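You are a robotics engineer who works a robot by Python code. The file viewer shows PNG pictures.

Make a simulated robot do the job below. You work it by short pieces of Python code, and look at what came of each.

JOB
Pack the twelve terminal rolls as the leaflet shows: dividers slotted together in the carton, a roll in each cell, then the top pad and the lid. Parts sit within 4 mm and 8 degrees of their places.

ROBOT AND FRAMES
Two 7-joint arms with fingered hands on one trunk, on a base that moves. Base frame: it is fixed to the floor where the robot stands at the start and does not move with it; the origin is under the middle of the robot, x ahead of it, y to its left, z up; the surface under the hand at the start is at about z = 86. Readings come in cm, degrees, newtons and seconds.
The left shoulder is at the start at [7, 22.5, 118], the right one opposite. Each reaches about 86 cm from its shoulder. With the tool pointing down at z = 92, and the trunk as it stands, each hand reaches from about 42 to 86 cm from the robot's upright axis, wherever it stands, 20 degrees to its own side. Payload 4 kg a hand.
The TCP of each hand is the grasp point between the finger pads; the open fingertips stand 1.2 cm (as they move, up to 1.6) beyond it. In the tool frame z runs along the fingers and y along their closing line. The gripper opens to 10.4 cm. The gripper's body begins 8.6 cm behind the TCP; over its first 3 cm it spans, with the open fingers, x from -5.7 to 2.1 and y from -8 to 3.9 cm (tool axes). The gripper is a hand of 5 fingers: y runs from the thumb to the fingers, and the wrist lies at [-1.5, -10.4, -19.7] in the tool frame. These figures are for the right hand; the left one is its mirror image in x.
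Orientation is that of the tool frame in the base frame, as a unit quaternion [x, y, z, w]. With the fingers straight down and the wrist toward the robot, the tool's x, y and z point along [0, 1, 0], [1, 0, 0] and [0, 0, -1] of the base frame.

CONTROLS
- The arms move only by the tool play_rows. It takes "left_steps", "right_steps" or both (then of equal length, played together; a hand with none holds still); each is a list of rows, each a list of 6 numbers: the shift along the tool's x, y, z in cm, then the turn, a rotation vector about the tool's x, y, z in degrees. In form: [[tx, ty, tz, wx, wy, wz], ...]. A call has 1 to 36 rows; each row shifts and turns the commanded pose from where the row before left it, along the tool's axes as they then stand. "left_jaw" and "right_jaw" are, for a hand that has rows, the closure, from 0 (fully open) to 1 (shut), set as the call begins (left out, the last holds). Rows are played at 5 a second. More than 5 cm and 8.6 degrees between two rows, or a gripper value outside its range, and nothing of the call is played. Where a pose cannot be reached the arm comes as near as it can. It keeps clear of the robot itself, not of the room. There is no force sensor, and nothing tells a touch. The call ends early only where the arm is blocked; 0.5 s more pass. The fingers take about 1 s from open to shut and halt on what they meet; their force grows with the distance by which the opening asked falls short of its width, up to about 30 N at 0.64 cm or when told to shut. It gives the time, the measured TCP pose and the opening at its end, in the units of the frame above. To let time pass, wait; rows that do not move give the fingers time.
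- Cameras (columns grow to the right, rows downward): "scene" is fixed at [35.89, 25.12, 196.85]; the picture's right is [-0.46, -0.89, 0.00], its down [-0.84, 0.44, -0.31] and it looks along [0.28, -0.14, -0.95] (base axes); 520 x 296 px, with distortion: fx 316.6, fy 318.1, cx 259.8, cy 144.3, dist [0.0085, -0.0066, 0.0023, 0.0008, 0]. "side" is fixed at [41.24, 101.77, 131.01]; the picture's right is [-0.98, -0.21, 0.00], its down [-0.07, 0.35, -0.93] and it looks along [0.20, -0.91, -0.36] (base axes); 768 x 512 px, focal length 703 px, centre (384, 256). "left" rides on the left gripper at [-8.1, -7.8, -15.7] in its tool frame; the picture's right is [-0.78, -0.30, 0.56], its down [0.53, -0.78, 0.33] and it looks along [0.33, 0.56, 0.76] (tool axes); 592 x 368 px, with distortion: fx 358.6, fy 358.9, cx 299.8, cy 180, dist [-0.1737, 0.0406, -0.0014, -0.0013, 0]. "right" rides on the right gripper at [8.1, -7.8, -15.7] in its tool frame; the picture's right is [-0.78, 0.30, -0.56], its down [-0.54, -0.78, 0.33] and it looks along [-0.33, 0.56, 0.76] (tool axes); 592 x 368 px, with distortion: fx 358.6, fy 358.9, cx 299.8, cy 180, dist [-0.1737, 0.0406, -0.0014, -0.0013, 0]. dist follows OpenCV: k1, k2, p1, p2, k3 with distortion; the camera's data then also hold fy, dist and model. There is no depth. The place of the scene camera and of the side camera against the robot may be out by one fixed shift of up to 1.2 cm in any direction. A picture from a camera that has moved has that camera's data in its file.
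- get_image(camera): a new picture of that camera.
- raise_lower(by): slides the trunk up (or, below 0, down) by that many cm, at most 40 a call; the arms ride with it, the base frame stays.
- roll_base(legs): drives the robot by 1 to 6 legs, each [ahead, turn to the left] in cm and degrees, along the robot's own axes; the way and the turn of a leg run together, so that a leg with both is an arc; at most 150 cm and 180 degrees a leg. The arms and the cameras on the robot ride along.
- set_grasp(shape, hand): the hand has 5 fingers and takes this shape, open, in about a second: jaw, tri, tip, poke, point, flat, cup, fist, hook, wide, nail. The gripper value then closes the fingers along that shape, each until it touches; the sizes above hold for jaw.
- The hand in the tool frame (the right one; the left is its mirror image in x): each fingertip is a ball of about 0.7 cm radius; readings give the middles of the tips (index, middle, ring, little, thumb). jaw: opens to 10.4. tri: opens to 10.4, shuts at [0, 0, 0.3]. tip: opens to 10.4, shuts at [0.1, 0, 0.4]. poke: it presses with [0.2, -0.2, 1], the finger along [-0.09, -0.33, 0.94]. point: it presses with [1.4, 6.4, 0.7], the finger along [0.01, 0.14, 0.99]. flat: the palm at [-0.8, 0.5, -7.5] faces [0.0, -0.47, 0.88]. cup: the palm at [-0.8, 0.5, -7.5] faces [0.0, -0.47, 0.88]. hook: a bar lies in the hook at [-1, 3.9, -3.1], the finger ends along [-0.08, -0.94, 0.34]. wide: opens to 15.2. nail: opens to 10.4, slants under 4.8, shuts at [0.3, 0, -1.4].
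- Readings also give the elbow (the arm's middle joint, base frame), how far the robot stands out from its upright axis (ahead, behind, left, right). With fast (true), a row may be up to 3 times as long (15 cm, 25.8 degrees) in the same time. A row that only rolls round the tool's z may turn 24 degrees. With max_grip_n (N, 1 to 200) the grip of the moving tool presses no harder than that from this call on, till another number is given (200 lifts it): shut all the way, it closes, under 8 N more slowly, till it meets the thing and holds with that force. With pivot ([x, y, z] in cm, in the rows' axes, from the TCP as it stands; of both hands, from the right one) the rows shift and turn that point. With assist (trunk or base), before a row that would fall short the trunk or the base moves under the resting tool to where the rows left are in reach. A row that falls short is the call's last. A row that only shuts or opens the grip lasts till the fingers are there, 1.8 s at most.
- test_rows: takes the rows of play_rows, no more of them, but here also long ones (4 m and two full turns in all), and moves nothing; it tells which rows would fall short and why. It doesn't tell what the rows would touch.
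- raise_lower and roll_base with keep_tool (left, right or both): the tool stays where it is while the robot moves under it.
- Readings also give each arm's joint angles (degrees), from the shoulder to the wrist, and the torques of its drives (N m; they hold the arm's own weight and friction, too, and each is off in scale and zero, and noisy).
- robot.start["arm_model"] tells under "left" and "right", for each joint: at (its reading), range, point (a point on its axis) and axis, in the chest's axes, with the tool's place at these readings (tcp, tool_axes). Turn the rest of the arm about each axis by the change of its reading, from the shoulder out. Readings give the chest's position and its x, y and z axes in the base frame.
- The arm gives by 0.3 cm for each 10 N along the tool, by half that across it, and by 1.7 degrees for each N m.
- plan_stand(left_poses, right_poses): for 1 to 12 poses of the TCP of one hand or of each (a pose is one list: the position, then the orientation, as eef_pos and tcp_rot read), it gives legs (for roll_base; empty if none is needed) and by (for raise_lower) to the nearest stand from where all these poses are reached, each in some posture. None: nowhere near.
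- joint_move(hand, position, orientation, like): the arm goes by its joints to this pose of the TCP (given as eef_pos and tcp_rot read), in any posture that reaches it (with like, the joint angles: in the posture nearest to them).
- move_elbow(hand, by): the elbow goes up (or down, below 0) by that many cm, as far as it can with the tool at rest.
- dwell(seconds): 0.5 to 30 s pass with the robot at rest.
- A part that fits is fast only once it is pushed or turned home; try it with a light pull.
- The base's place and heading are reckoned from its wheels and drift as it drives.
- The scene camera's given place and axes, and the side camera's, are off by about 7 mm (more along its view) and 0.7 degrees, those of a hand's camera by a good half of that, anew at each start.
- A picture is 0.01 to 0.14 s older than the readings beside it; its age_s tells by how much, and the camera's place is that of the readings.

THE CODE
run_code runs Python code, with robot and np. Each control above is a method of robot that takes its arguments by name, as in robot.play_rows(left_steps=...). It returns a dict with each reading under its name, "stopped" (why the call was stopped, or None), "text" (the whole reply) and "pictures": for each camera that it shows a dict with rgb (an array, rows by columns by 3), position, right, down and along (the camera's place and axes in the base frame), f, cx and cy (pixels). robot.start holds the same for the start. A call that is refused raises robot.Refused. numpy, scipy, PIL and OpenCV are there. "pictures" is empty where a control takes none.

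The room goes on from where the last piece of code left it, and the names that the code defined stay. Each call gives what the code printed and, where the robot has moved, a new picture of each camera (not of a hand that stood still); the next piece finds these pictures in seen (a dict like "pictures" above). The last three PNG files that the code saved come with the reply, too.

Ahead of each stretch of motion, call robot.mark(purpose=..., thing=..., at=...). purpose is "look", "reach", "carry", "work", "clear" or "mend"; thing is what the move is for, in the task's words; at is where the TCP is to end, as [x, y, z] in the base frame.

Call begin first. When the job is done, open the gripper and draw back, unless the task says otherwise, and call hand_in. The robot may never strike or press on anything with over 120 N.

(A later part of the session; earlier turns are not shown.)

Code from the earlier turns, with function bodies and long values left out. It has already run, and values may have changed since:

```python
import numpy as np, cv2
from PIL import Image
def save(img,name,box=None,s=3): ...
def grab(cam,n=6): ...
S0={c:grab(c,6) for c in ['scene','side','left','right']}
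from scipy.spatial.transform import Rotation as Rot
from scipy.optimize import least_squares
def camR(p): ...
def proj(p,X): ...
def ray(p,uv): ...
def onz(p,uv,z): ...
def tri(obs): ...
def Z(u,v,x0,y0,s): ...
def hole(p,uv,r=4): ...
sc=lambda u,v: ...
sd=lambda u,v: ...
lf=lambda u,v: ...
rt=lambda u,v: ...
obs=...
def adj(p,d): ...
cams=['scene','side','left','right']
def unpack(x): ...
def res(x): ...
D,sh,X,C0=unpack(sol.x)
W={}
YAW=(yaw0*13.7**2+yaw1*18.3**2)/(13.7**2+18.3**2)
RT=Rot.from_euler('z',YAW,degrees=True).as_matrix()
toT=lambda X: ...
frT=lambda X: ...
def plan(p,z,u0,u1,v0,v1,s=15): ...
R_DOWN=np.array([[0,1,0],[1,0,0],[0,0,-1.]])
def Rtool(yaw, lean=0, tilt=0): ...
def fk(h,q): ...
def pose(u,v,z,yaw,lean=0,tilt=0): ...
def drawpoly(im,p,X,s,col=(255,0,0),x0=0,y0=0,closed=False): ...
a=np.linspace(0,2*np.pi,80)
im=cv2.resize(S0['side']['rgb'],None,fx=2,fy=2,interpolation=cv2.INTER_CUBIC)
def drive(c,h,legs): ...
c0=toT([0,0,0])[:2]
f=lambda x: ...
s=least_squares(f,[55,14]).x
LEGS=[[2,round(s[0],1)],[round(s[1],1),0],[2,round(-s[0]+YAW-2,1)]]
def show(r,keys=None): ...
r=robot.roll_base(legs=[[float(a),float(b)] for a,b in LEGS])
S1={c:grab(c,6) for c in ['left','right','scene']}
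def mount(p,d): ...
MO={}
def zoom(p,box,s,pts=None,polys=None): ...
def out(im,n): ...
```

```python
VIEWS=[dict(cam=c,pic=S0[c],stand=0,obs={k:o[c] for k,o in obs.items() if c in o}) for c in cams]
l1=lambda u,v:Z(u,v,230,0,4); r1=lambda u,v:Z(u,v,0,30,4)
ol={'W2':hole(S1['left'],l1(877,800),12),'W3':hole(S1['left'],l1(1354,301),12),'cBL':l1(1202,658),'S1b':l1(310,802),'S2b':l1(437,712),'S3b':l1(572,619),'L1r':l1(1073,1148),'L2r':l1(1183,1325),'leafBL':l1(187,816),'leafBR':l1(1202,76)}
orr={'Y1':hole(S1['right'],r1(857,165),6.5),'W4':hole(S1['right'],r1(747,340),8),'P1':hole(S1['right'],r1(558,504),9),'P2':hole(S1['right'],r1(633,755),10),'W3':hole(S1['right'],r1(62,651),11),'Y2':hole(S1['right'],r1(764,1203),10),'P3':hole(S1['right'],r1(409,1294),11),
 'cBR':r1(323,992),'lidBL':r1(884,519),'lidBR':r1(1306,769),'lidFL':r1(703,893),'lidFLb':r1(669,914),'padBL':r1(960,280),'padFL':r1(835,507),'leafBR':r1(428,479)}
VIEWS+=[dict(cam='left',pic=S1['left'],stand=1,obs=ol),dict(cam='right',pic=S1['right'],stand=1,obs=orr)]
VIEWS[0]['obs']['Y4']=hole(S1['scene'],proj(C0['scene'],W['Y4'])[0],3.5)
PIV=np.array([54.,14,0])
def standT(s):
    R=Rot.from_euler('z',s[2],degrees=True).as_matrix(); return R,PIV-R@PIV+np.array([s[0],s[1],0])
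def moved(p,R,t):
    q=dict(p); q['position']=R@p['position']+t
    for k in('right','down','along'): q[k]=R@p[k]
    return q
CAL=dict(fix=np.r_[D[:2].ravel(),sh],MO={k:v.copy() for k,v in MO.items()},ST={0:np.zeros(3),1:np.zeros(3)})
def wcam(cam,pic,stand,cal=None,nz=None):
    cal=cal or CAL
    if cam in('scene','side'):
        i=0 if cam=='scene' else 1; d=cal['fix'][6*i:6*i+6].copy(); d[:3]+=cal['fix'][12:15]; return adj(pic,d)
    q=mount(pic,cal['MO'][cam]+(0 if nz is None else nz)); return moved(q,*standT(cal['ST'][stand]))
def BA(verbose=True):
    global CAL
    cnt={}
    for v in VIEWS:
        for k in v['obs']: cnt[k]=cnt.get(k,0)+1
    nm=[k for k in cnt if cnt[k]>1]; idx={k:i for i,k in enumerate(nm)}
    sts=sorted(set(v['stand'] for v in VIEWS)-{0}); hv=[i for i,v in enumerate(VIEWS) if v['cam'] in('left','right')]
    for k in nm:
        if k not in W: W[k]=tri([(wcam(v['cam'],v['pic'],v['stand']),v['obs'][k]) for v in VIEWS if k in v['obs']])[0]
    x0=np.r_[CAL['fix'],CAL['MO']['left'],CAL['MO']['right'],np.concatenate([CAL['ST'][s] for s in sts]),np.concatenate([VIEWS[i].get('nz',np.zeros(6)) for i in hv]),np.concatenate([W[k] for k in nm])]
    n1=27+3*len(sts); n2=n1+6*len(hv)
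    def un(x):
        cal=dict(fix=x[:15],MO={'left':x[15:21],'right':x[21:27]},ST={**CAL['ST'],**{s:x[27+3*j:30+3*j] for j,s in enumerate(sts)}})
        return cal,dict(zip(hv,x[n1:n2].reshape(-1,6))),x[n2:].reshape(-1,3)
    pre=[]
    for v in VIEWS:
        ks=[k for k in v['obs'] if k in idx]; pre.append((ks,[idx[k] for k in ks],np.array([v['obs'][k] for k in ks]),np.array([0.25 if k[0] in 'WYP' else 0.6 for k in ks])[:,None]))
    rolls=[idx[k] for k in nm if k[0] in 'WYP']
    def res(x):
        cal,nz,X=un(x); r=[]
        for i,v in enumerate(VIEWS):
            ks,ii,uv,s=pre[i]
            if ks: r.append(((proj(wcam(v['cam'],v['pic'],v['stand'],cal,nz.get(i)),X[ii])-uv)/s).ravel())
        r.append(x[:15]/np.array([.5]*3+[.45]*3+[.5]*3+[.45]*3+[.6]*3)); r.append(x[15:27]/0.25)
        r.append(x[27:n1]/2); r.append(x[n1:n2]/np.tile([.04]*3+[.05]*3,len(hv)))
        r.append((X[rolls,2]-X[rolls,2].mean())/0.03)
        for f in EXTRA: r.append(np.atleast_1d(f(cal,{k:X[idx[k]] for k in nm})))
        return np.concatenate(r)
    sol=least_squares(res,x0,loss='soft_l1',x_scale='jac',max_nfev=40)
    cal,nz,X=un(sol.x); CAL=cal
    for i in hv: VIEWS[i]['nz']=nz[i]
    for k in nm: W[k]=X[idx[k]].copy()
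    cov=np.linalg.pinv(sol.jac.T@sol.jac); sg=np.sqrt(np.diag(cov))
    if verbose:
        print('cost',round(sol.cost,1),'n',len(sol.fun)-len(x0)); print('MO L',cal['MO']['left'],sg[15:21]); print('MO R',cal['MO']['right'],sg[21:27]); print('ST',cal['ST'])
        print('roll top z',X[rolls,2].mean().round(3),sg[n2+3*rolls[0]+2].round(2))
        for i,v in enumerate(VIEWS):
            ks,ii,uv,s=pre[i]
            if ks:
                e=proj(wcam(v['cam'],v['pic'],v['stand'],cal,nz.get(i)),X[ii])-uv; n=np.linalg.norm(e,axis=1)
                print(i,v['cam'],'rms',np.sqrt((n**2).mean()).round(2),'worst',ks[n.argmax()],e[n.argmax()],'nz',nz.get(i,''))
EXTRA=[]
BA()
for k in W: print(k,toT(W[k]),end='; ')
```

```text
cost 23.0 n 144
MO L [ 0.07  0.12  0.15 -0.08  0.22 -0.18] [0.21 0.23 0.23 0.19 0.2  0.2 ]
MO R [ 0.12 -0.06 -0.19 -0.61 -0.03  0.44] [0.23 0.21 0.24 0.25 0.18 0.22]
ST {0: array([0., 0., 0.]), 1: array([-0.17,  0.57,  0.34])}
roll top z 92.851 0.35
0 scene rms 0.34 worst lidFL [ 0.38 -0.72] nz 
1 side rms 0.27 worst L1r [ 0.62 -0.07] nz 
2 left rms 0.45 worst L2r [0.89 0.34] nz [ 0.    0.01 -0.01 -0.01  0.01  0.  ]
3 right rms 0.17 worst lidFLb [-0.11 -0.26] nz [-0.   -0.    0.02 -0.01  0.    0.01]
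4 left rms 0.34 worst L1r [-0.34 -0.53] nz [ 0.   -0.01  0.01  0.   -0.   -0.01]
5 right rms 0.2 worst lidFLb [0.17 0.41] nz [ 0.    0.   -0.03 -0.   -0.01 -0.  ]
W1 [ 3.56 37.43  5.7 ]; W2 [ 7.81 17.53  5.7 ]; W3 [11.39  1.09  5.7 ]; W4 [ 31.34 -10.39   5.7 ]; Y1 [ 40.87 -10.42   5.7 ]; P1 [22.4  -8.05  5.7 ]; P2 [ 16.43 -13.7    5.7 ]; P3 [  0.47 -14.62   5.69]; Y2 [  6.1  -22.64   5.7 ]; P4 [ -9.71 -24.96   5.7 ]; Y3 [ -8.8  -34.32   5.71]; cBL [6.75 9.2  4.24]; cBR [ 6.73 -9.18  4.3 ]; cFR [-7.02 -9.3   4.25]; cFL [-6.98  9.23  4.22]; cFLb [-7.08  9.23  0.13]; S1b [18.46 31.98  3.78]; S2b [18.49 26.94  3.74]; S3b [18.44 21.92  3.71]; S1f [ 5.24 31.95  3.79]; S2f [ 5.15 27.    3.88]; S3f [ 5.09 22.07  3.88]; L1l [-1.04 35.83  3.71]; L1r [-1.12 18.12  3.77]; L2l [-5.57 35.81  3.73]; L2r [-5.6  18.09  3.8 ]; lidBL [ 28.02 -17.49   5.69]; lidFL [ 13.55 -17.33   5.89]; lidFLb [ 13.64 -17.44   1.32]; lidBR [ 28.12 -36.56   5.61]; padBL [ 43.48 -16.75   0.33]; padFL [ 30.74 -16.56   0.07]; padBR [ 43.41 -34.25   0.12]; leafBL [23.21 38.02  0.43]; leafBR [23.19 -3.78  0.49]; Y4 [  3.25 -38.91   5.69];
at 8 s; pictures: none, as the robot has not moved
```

```python
STAND=1
def o2T(p,R):
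    Rs,ts=standT(CAL['ST'][STAND]); return toT(Rs@np.array(p)+ts),RT.T@Rs@R
def T2o(p,R):
    Rs,ts=standT(CAL['ST'][STAND]); return Rs.T@(frT(p)-ts),Rs.T@RT@R
def rd(r,h): return np.array(r[h+'_eef_pos']),Rot.from_quat(r[h+'_tcp_rot']).as_matrix()
def mark(purpose,thing,pT): robot.mark(purpose=purpose,thing=thing,at=[float(x) for x in T2o(pT,np.eye(3))[0].round(1)])
mark('reach','long divider',[-1.08,27,2.9])
r=robot.set_grasp(shape='tri',hand='left'); LAST=r; show(r,'left'); print(r['pictures'].keys())
t=robot.test_rows(left_steps=[[0,0,0,0,0,0]]); print(t['text'])
print(o2T(*rd(r,'left')))
```

```text
stopped None
t 8.6
left_eef_pos [63.55, 36.8, 111.42]
left_tcp_rot [0.803, 0.597, 0.001, 0.0]
left_gripper_width 10.22
left_fingertips [[-0.93, 5.77, 0.34], [0.93, 5.95, 0.38], [2.56, -0.84, -5.07], [3.69, -0.8, -5.62], [0.05, -5.87, 0.2]]
left_joint angles [42.9, 69.9, -6.1, 121.3, 72.9, -100.4, 31.9]
dict_keys([])
every row is in reach
left fingertips at the last pose, as now bent (base frame): [[68.9, 34.3, 111.1], [69.5, 36.0, 111.0], [63.5, 39.4, 116.4], [63.8, 40.6, 117.0], [57.9, 38.5, 111.2]]
(array([ 3.01, 24.88, 24.27]), array([[ 0.04,  1.  ,  0.  ],
       [ 1.  , -0.04,  0.  ],
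       [ 0.  ,  0.  , -1.  ]]))
at 9 s; pictures: scene, side
```

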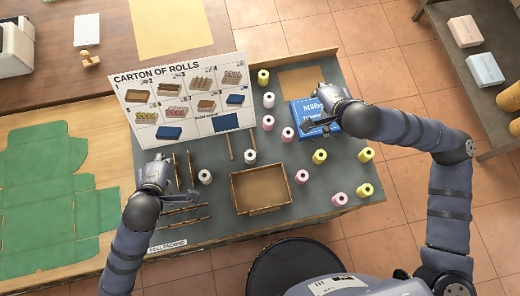

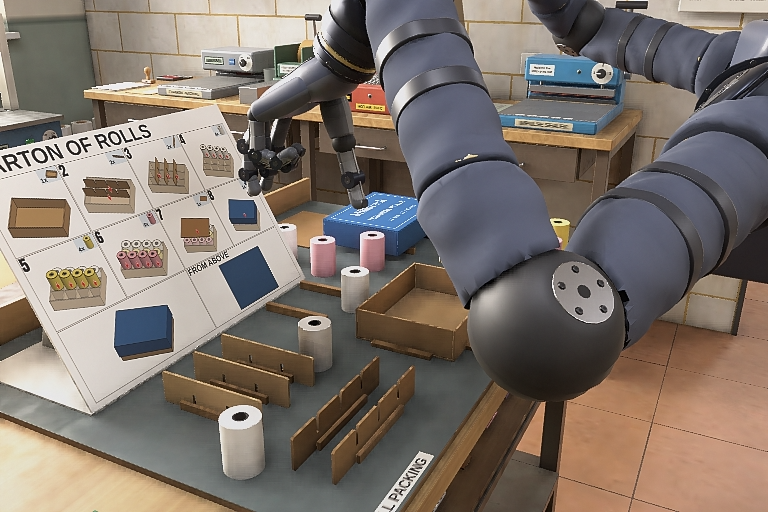

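```python
from scipy.spatial.transform import Slerp
CMD={h:rd(LAST,h) for h in('left','right')}
def cur(h): return o2T(*CMD[h])
def plan_path(start,wps,blend=4.0,wmax=7.5):
    # wps: list of (pos,R,vmax cm/row) in table frame -> dense samples and row times
    P=[np.array(start[0],float)]+[np.array(w[0],float) for w in wps]; Rs=[start[1]]
    for w in wps: Rs.append(Rs[-1] if w[1] is None else w[1])
    V=[w[2] for w in wps]; n=len(wps); sl=Slerp(np.arange(n+1),Rot.from_matrix(Rs))
    L=[max(np.linalg.norm(P[i+1]-P[i]),1e-6) for i in range(n)]
    s=np.linspace(0,n,200*n+1); i=np.minimum(s.astype(int),n-1); f=s-i
    X=np.array(P)[i]*(1-f[:,None])+np.array(P)[i+1]*f[:,None]; sr=s.copy()
    for k in range(1,n):
        b=wps[k-1][3] if len(wps[k-1])>3 else blend
        a0=min(b/L[k-1],0.5); a1=min(b/L[k],0.5)
        if b<=0: continue
        A=P[k]+(P[k-1]-P[k])*a0; B=P[k]+(P[k+1]-P[k])*a1
        m=(s>k-a0)&(s<k+a1); t=np.where(s[m]<k,0.5*(s[m]-k+a0)/a0,0.5+0.5*(s[m]-k)/a1)[:,None]
        X[m]=(1-t)**2*A+2*t*(1-t)*P[k]+t*t*B
    Q=sl(sr); dp=np.linalg.norm(np.diff(X,axis=0),axis=1); dth=np.degrees((Q[:-1].inv()*Q[1:]).magnitude())
    ds=np.maximum(dp,dth*4.5/wmax)+1e-9; vm=np.minimum(ds/np.maximum(dp/np.array(V)[i[:-1]],dth/wmax+1e-12),4.5)
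    v=np.r_[0.25,np.minimum(vm[:-1],vm[1:]),0.12]; acc=1.5
    for k in range(1,len(v)): v[k]=min(v[k],np.sqrt(v[k-1]**2+2*acc*ds[k-1]))
    for k in range(len(v)-2,-1,-1): v[k]=min(v[k],np.sqrt(v[k+1]**2+2*acc*0.8*ds[k]))
    T=np.r_[0,np.cumsum(ds/(0.5*(v[:-1]+v[1:])))]
    return s,X,sl,T
def sample(pl,N):
    s,X,sl,T=pl; tt=np.linspace(0,T[-1],N+1)[1:]; ss=np.interp(tt,T,s)
    return [(np.array([np.interp(x,s,X[:,k]) for k in range(3)]),sl(x).as_matrix()) for x in ss]
def torows(h,poses):
    p,R=cur(h); rows=[]
    for q,Rq in poses:
        rows.append([float(x) for x in np.r_[R.T@(q-p),np.degrees(Rot.from_matrix(R.T@Rq).as_rotvec())]]); p,R=q,Rq
    return rows
def make(h,wps,N=None,**k):
    pl=plan_path(cur(h),wps,**k); N=N or max(1,int(np.ceil(pl[3][-1]))); ps=sample(pl,N); return torows(h,ps),ps
def test(h,wps,**k):
    rows,ps=make(h,wps,**k); t=robot.test_rows(**{h+'_steps':rows}); print(len(rows),'rows:',t['text'].split('\n')[0] if 'every row' in t['text'] else t['text']); return 'every row' in t['text']
def eul(R):
    M=R@R_DOWN.T; return Rot.from_matrix(M).as_euler('ZYX',degrees=True)[::-1]  # about u, about v, yaw
def status(r,h):
    p,R=o2T(*rd(r,h)); pc,Rc=cur(h)
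    print(h,'t',r['t'],'at',p,'rot',eul(R),'err',p-pc,np.degrees(Rot.from_matrix(R@Rc.T).as_rotvec()),'w',r[h+'_gripper_width'],'elbow',toT(r[h+'_elbow']).round(0),'q',r[h+'_joint angles'],'STOP' if r['stopped'] else '',r['stopped'] or '')
def play(d,**kw):
    # d: {hand:(rows,poses,jaw)}
    global LAST
    a={}
    for h,(rows,ps,jaw) in d.items():
        a[h+'_steps']=rows
        if jaw is not None: a[h+'_jaw']=float(jaw)
    r=robot.play_rows(**a,**kw); LAST=r
    for h,(rows,ps,jaw) in d.items():
        CMD[h]=T2o(*ps[-1]); status(r,h)
        if r['stopped']: CMD[h]=rd(r,h); print(r['text'])
    if r['stopped']: raise RuntimeError('stopped: '+str(r['stopped']))
    return r
def go(h,wps,jaw=None,N=None,blend=4.0,**kw):
    rows,ps=make(h,wps,N=N,blend=blend)
    t=robot.test_rows(**{h+'_steps':rows[:36]})
    if 'every row' not in t['text']: raise RuntimeError(t['text'])
    for i in range(0,len(rows),36): r=play({h:(rows[i:i+36],ps[i:i+36],jaw)},**kw)
    return r
def grip(h,jaw,n=1,**kw):
    return play({h:([[0.]*6]*n,[cur(h)],jaw)},**kw)
def snap(c,n=5):
    p=grab(c,n); p['stand']=STAND; p['cam']=c; p['r']=LAST; return p
def wc(p): return wcam(p['cam'],p,p['stand'])
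r=go('left',[([-1.08,28.95,8.0],Rtool(0),4)],jaw=0.7); print(r['left_fingertips']); print(r['pictures'].keys())
A1=snap('left'); A1s=snap('side')
out(zoom(wc(A1),(150,0,592,368),3.5,W),'a.png')
out(zoom(wc(A1s),(150,230,520,512),4,W),'b.png')
```

```text
left t 10.7 at [-1.3  28.92  7.77] rot [-0.36  0.28  0.09] err [-0.22 -0.03 -0.23] [-0.36  0.28  0.09] w 3.11 elbow [-37.  39.  12.] q [-12.5, 53.0, 29.8, 129.6, 55.1, -87.0, 18.2]  
[[-0.95, 2.34, 0.31], [0.94, 2.13, 0.44], [2.5, -0.68, -5.46], [3.63, -0.8, -6.21], [-0.08, -2.37, 0.29]]
dict_keys([])
at 11 s; pictures: scene, left, side, a.png, b.png
```

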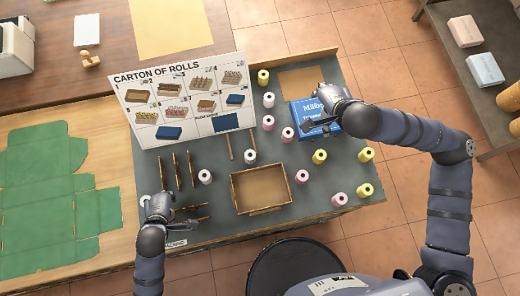

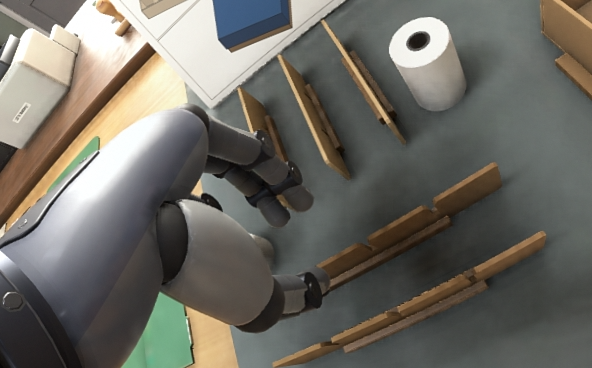

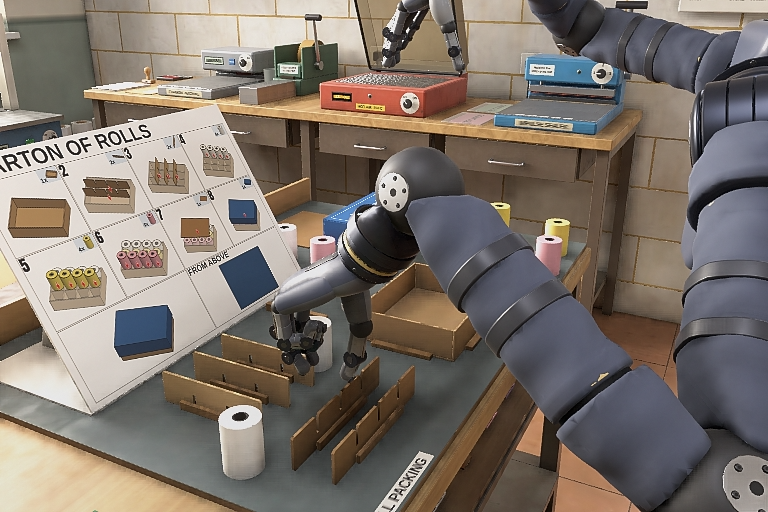

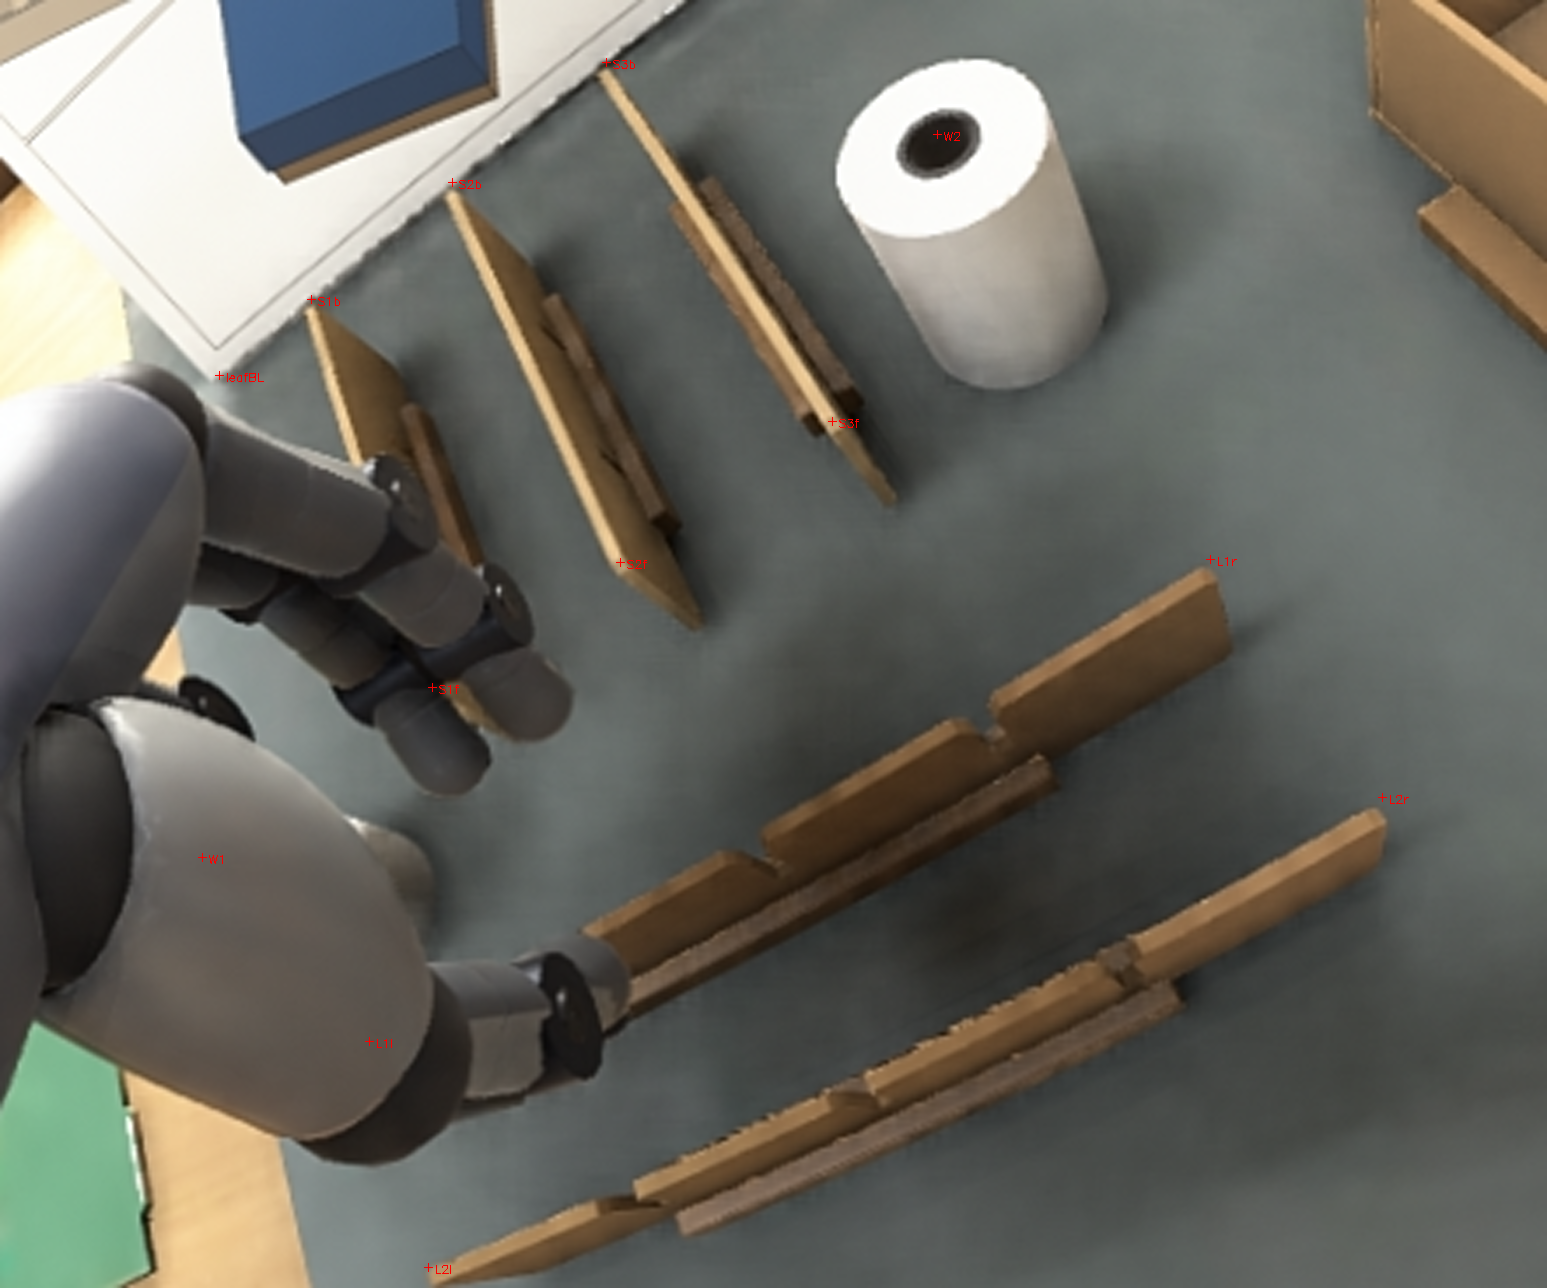

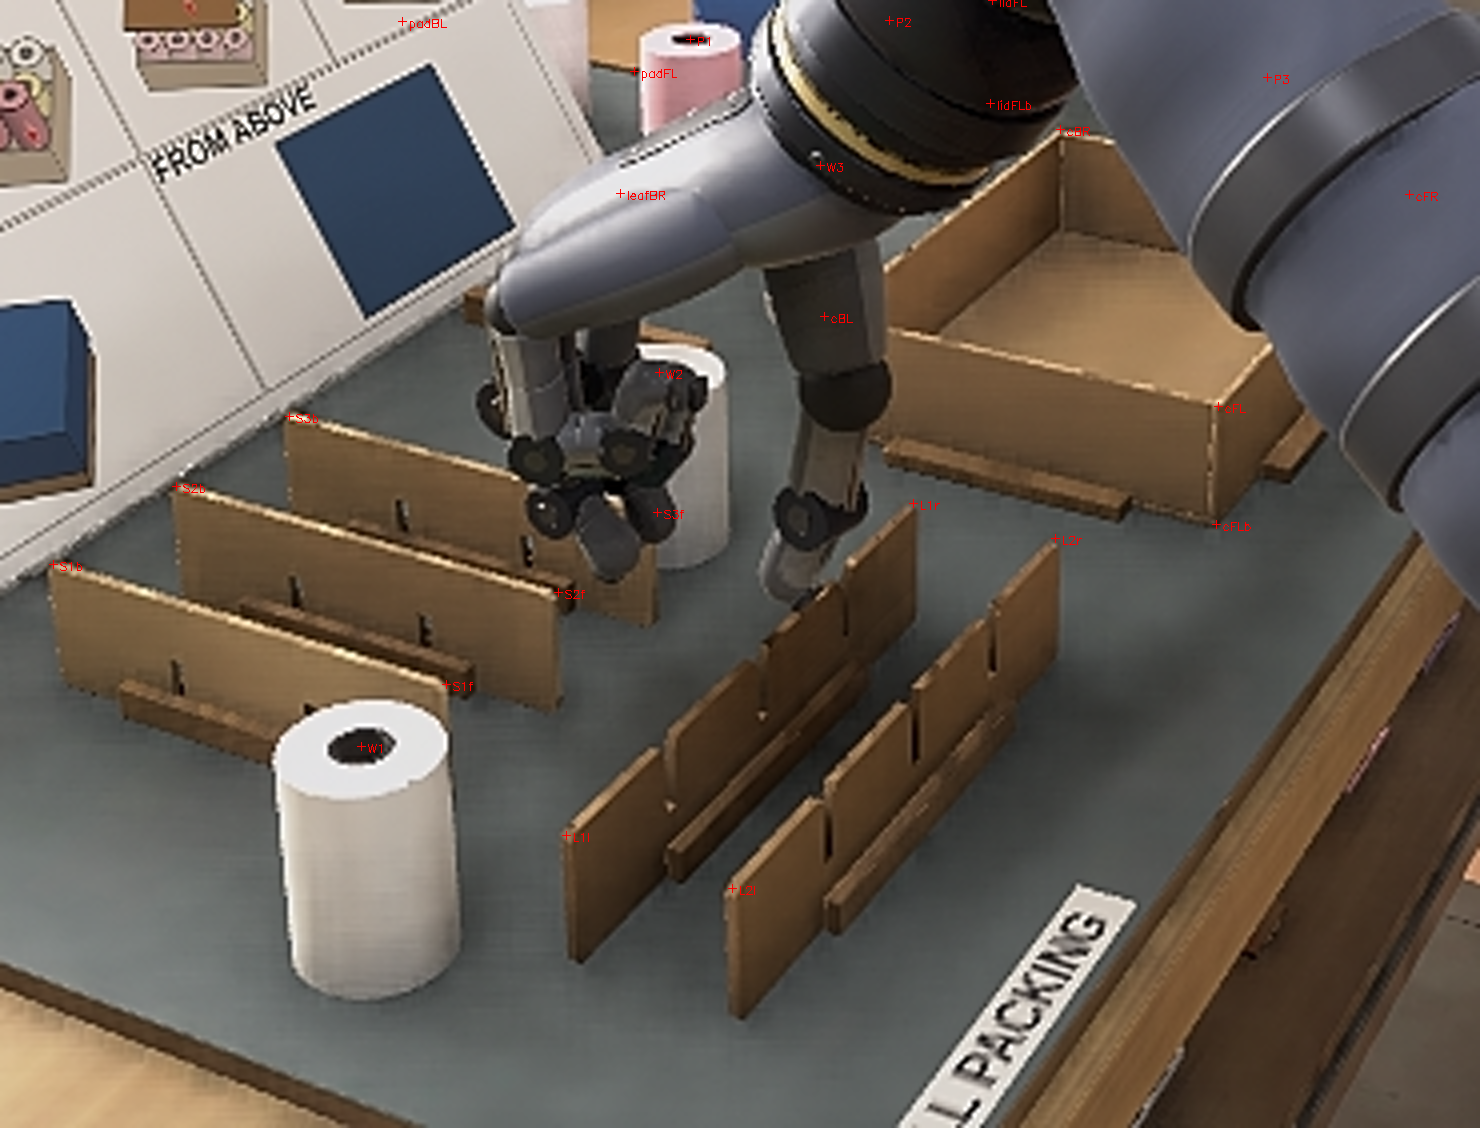

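```python
a1=lambda u,v:Z(u,v,150,0,3.5)
VIEWS.append(dict(cam='left',pic=A1,stand=1,obs={'W2':hole(A1,a1(938,143),16),'S1b':a1(310,308),'S2b':a1(450,191),'S3b':a1(603,70),'leafBL':a1(215,380),'L2r':a1(1378,810),'L1r':a1(1210,567),'S2f':a1(618,570),'S3f':a1(836,429)}))
BA()
for k in W:
    if k[0] in 'LSc' or k in('W2','W3'): print(k,toT(W[k]),end='; ')
def rect(p,o,ax,ay,w,h,s):
    xx,yy=np.meshgrid(np.arange(0,w,1/s),np.arange(0,h,1/s))
    X=frT(np.array(o)+xx.reshape(-1,1)*np.array(ax)+yy.reshape(-1,1)*np.array(ay)); uv=proj(p,X).reshape(xx.shape+(2,)).astype(np.float32)
    im=cv2.remap(p['rgb'],uv[...,0],uv[...,1],cv2.INTER_CUBIC)
    for x in range(int(w)+1): cv2.line(im,(int(x*s),0),(int(x*s),10),(255,0,0),1)
    for y in range(int(h)+1): cv2.line(im,(0,int(y*s)),(10,int(y*s)),(255,0,0),1)
    return im
def gain(im,g=1.6): return np.clip(im.astype(float)*g,0,255).astype(np.uint8)
out(gain(np.vstack([rect(wc(A1),[-1.23,37,5],[0,-1,0],[0,0,-1],20,6,75),rect(wc(A1),[-4.1,37,3.8],[0,-1,0],[-1,0,0],20,3,75),rect(C0['side'],[-5.75,37,5],[0,-1,0],[0,0,-1],20,6,75)])),'a.png')
out(gain(np.vstack([rect(C0['side'],[20,v+0.15,5],[-1,0,0],[0,0,-1],16,6,75) for v in(31.97,26.97,22)])),'b.png')
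out(gain(zoom(A1,(340,140,560,330),7)),'c.png')
```

```text
cost 27.8 n 162
MO L [ 0.08  0.09  0.13 -0.22  0.21 -0.12] [0.21 0.22 0.22 0.18 0.17 0.18]
MO R [ 0.13 -0.02 -0.16 -0.63 -0.03  0.39] [0.23 0.21 0.22 0.25 0.18 0.21]
ST {0: array([0., 0., 0.]), 1: array([-0.1 ,  0.56,  0.3 ])}
roll top z 92.648 0.26
0 scene rms 0.34 worst L2r [-0.85 -0.09] nz 
1 side rms 0.3 worst S2f [-0.72 -0.47] nz 
2 left rms 0.42 worst S1f [0.33 0.79] nz [-0.    0.02 -0.01 -0.01 -0.   -0.  ]
3 right rms 0.16 worst lidFLb [-0.11 -0.25] nz [ 0.   -0.01  0.02 -0.01  0.01  0.02]
4 left rms 0.52 worst L1r [-0.34 -0.89] nz [-0.    0.01  0.01 -0.02 -0.01 -0.01]
5 right rms 0.2 worst lidFLb [0.18 0.4 ] nz [ 0.    0.01 -0.03  0.   -0.01 -0.01]
6 left rms 0.33 worst leafBL [ 0.48 -0.11] nz [ 0.   -0.03  0.01  0.03  0.02  0.  ]
W2 [ 7.85 17.58  5.49]; W3 [11.45  1.08  5.5 ]; cBL [6.79 9.22 4.03]; cBR [ 6.77 -9.23  4.09]; cFR [-7.04 -9.35  4.04]; cFL [-6.99  9.24  4.01]; cFLb [-7.1   9.24 -0.1 ]; S1b [18.51 32.13  3.58]; S2b [18.55 27.07  3.55]; S3b [18.51 22.02  3.52]; S1f [ 5.26 32.07  3.6 ]; S2f [ 5.2  27.13  3.71]; S3f [ 5.13 22.09  3.66]; L1l [-1.05 35.97  3.52]; L1r [-1.09 18.16  3.57]; L2l [-5.59 35.96  3.54]; L2r [-5.62 18.18  3.61];
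at 11 s; pictures: a.png, b.png, c.png
```

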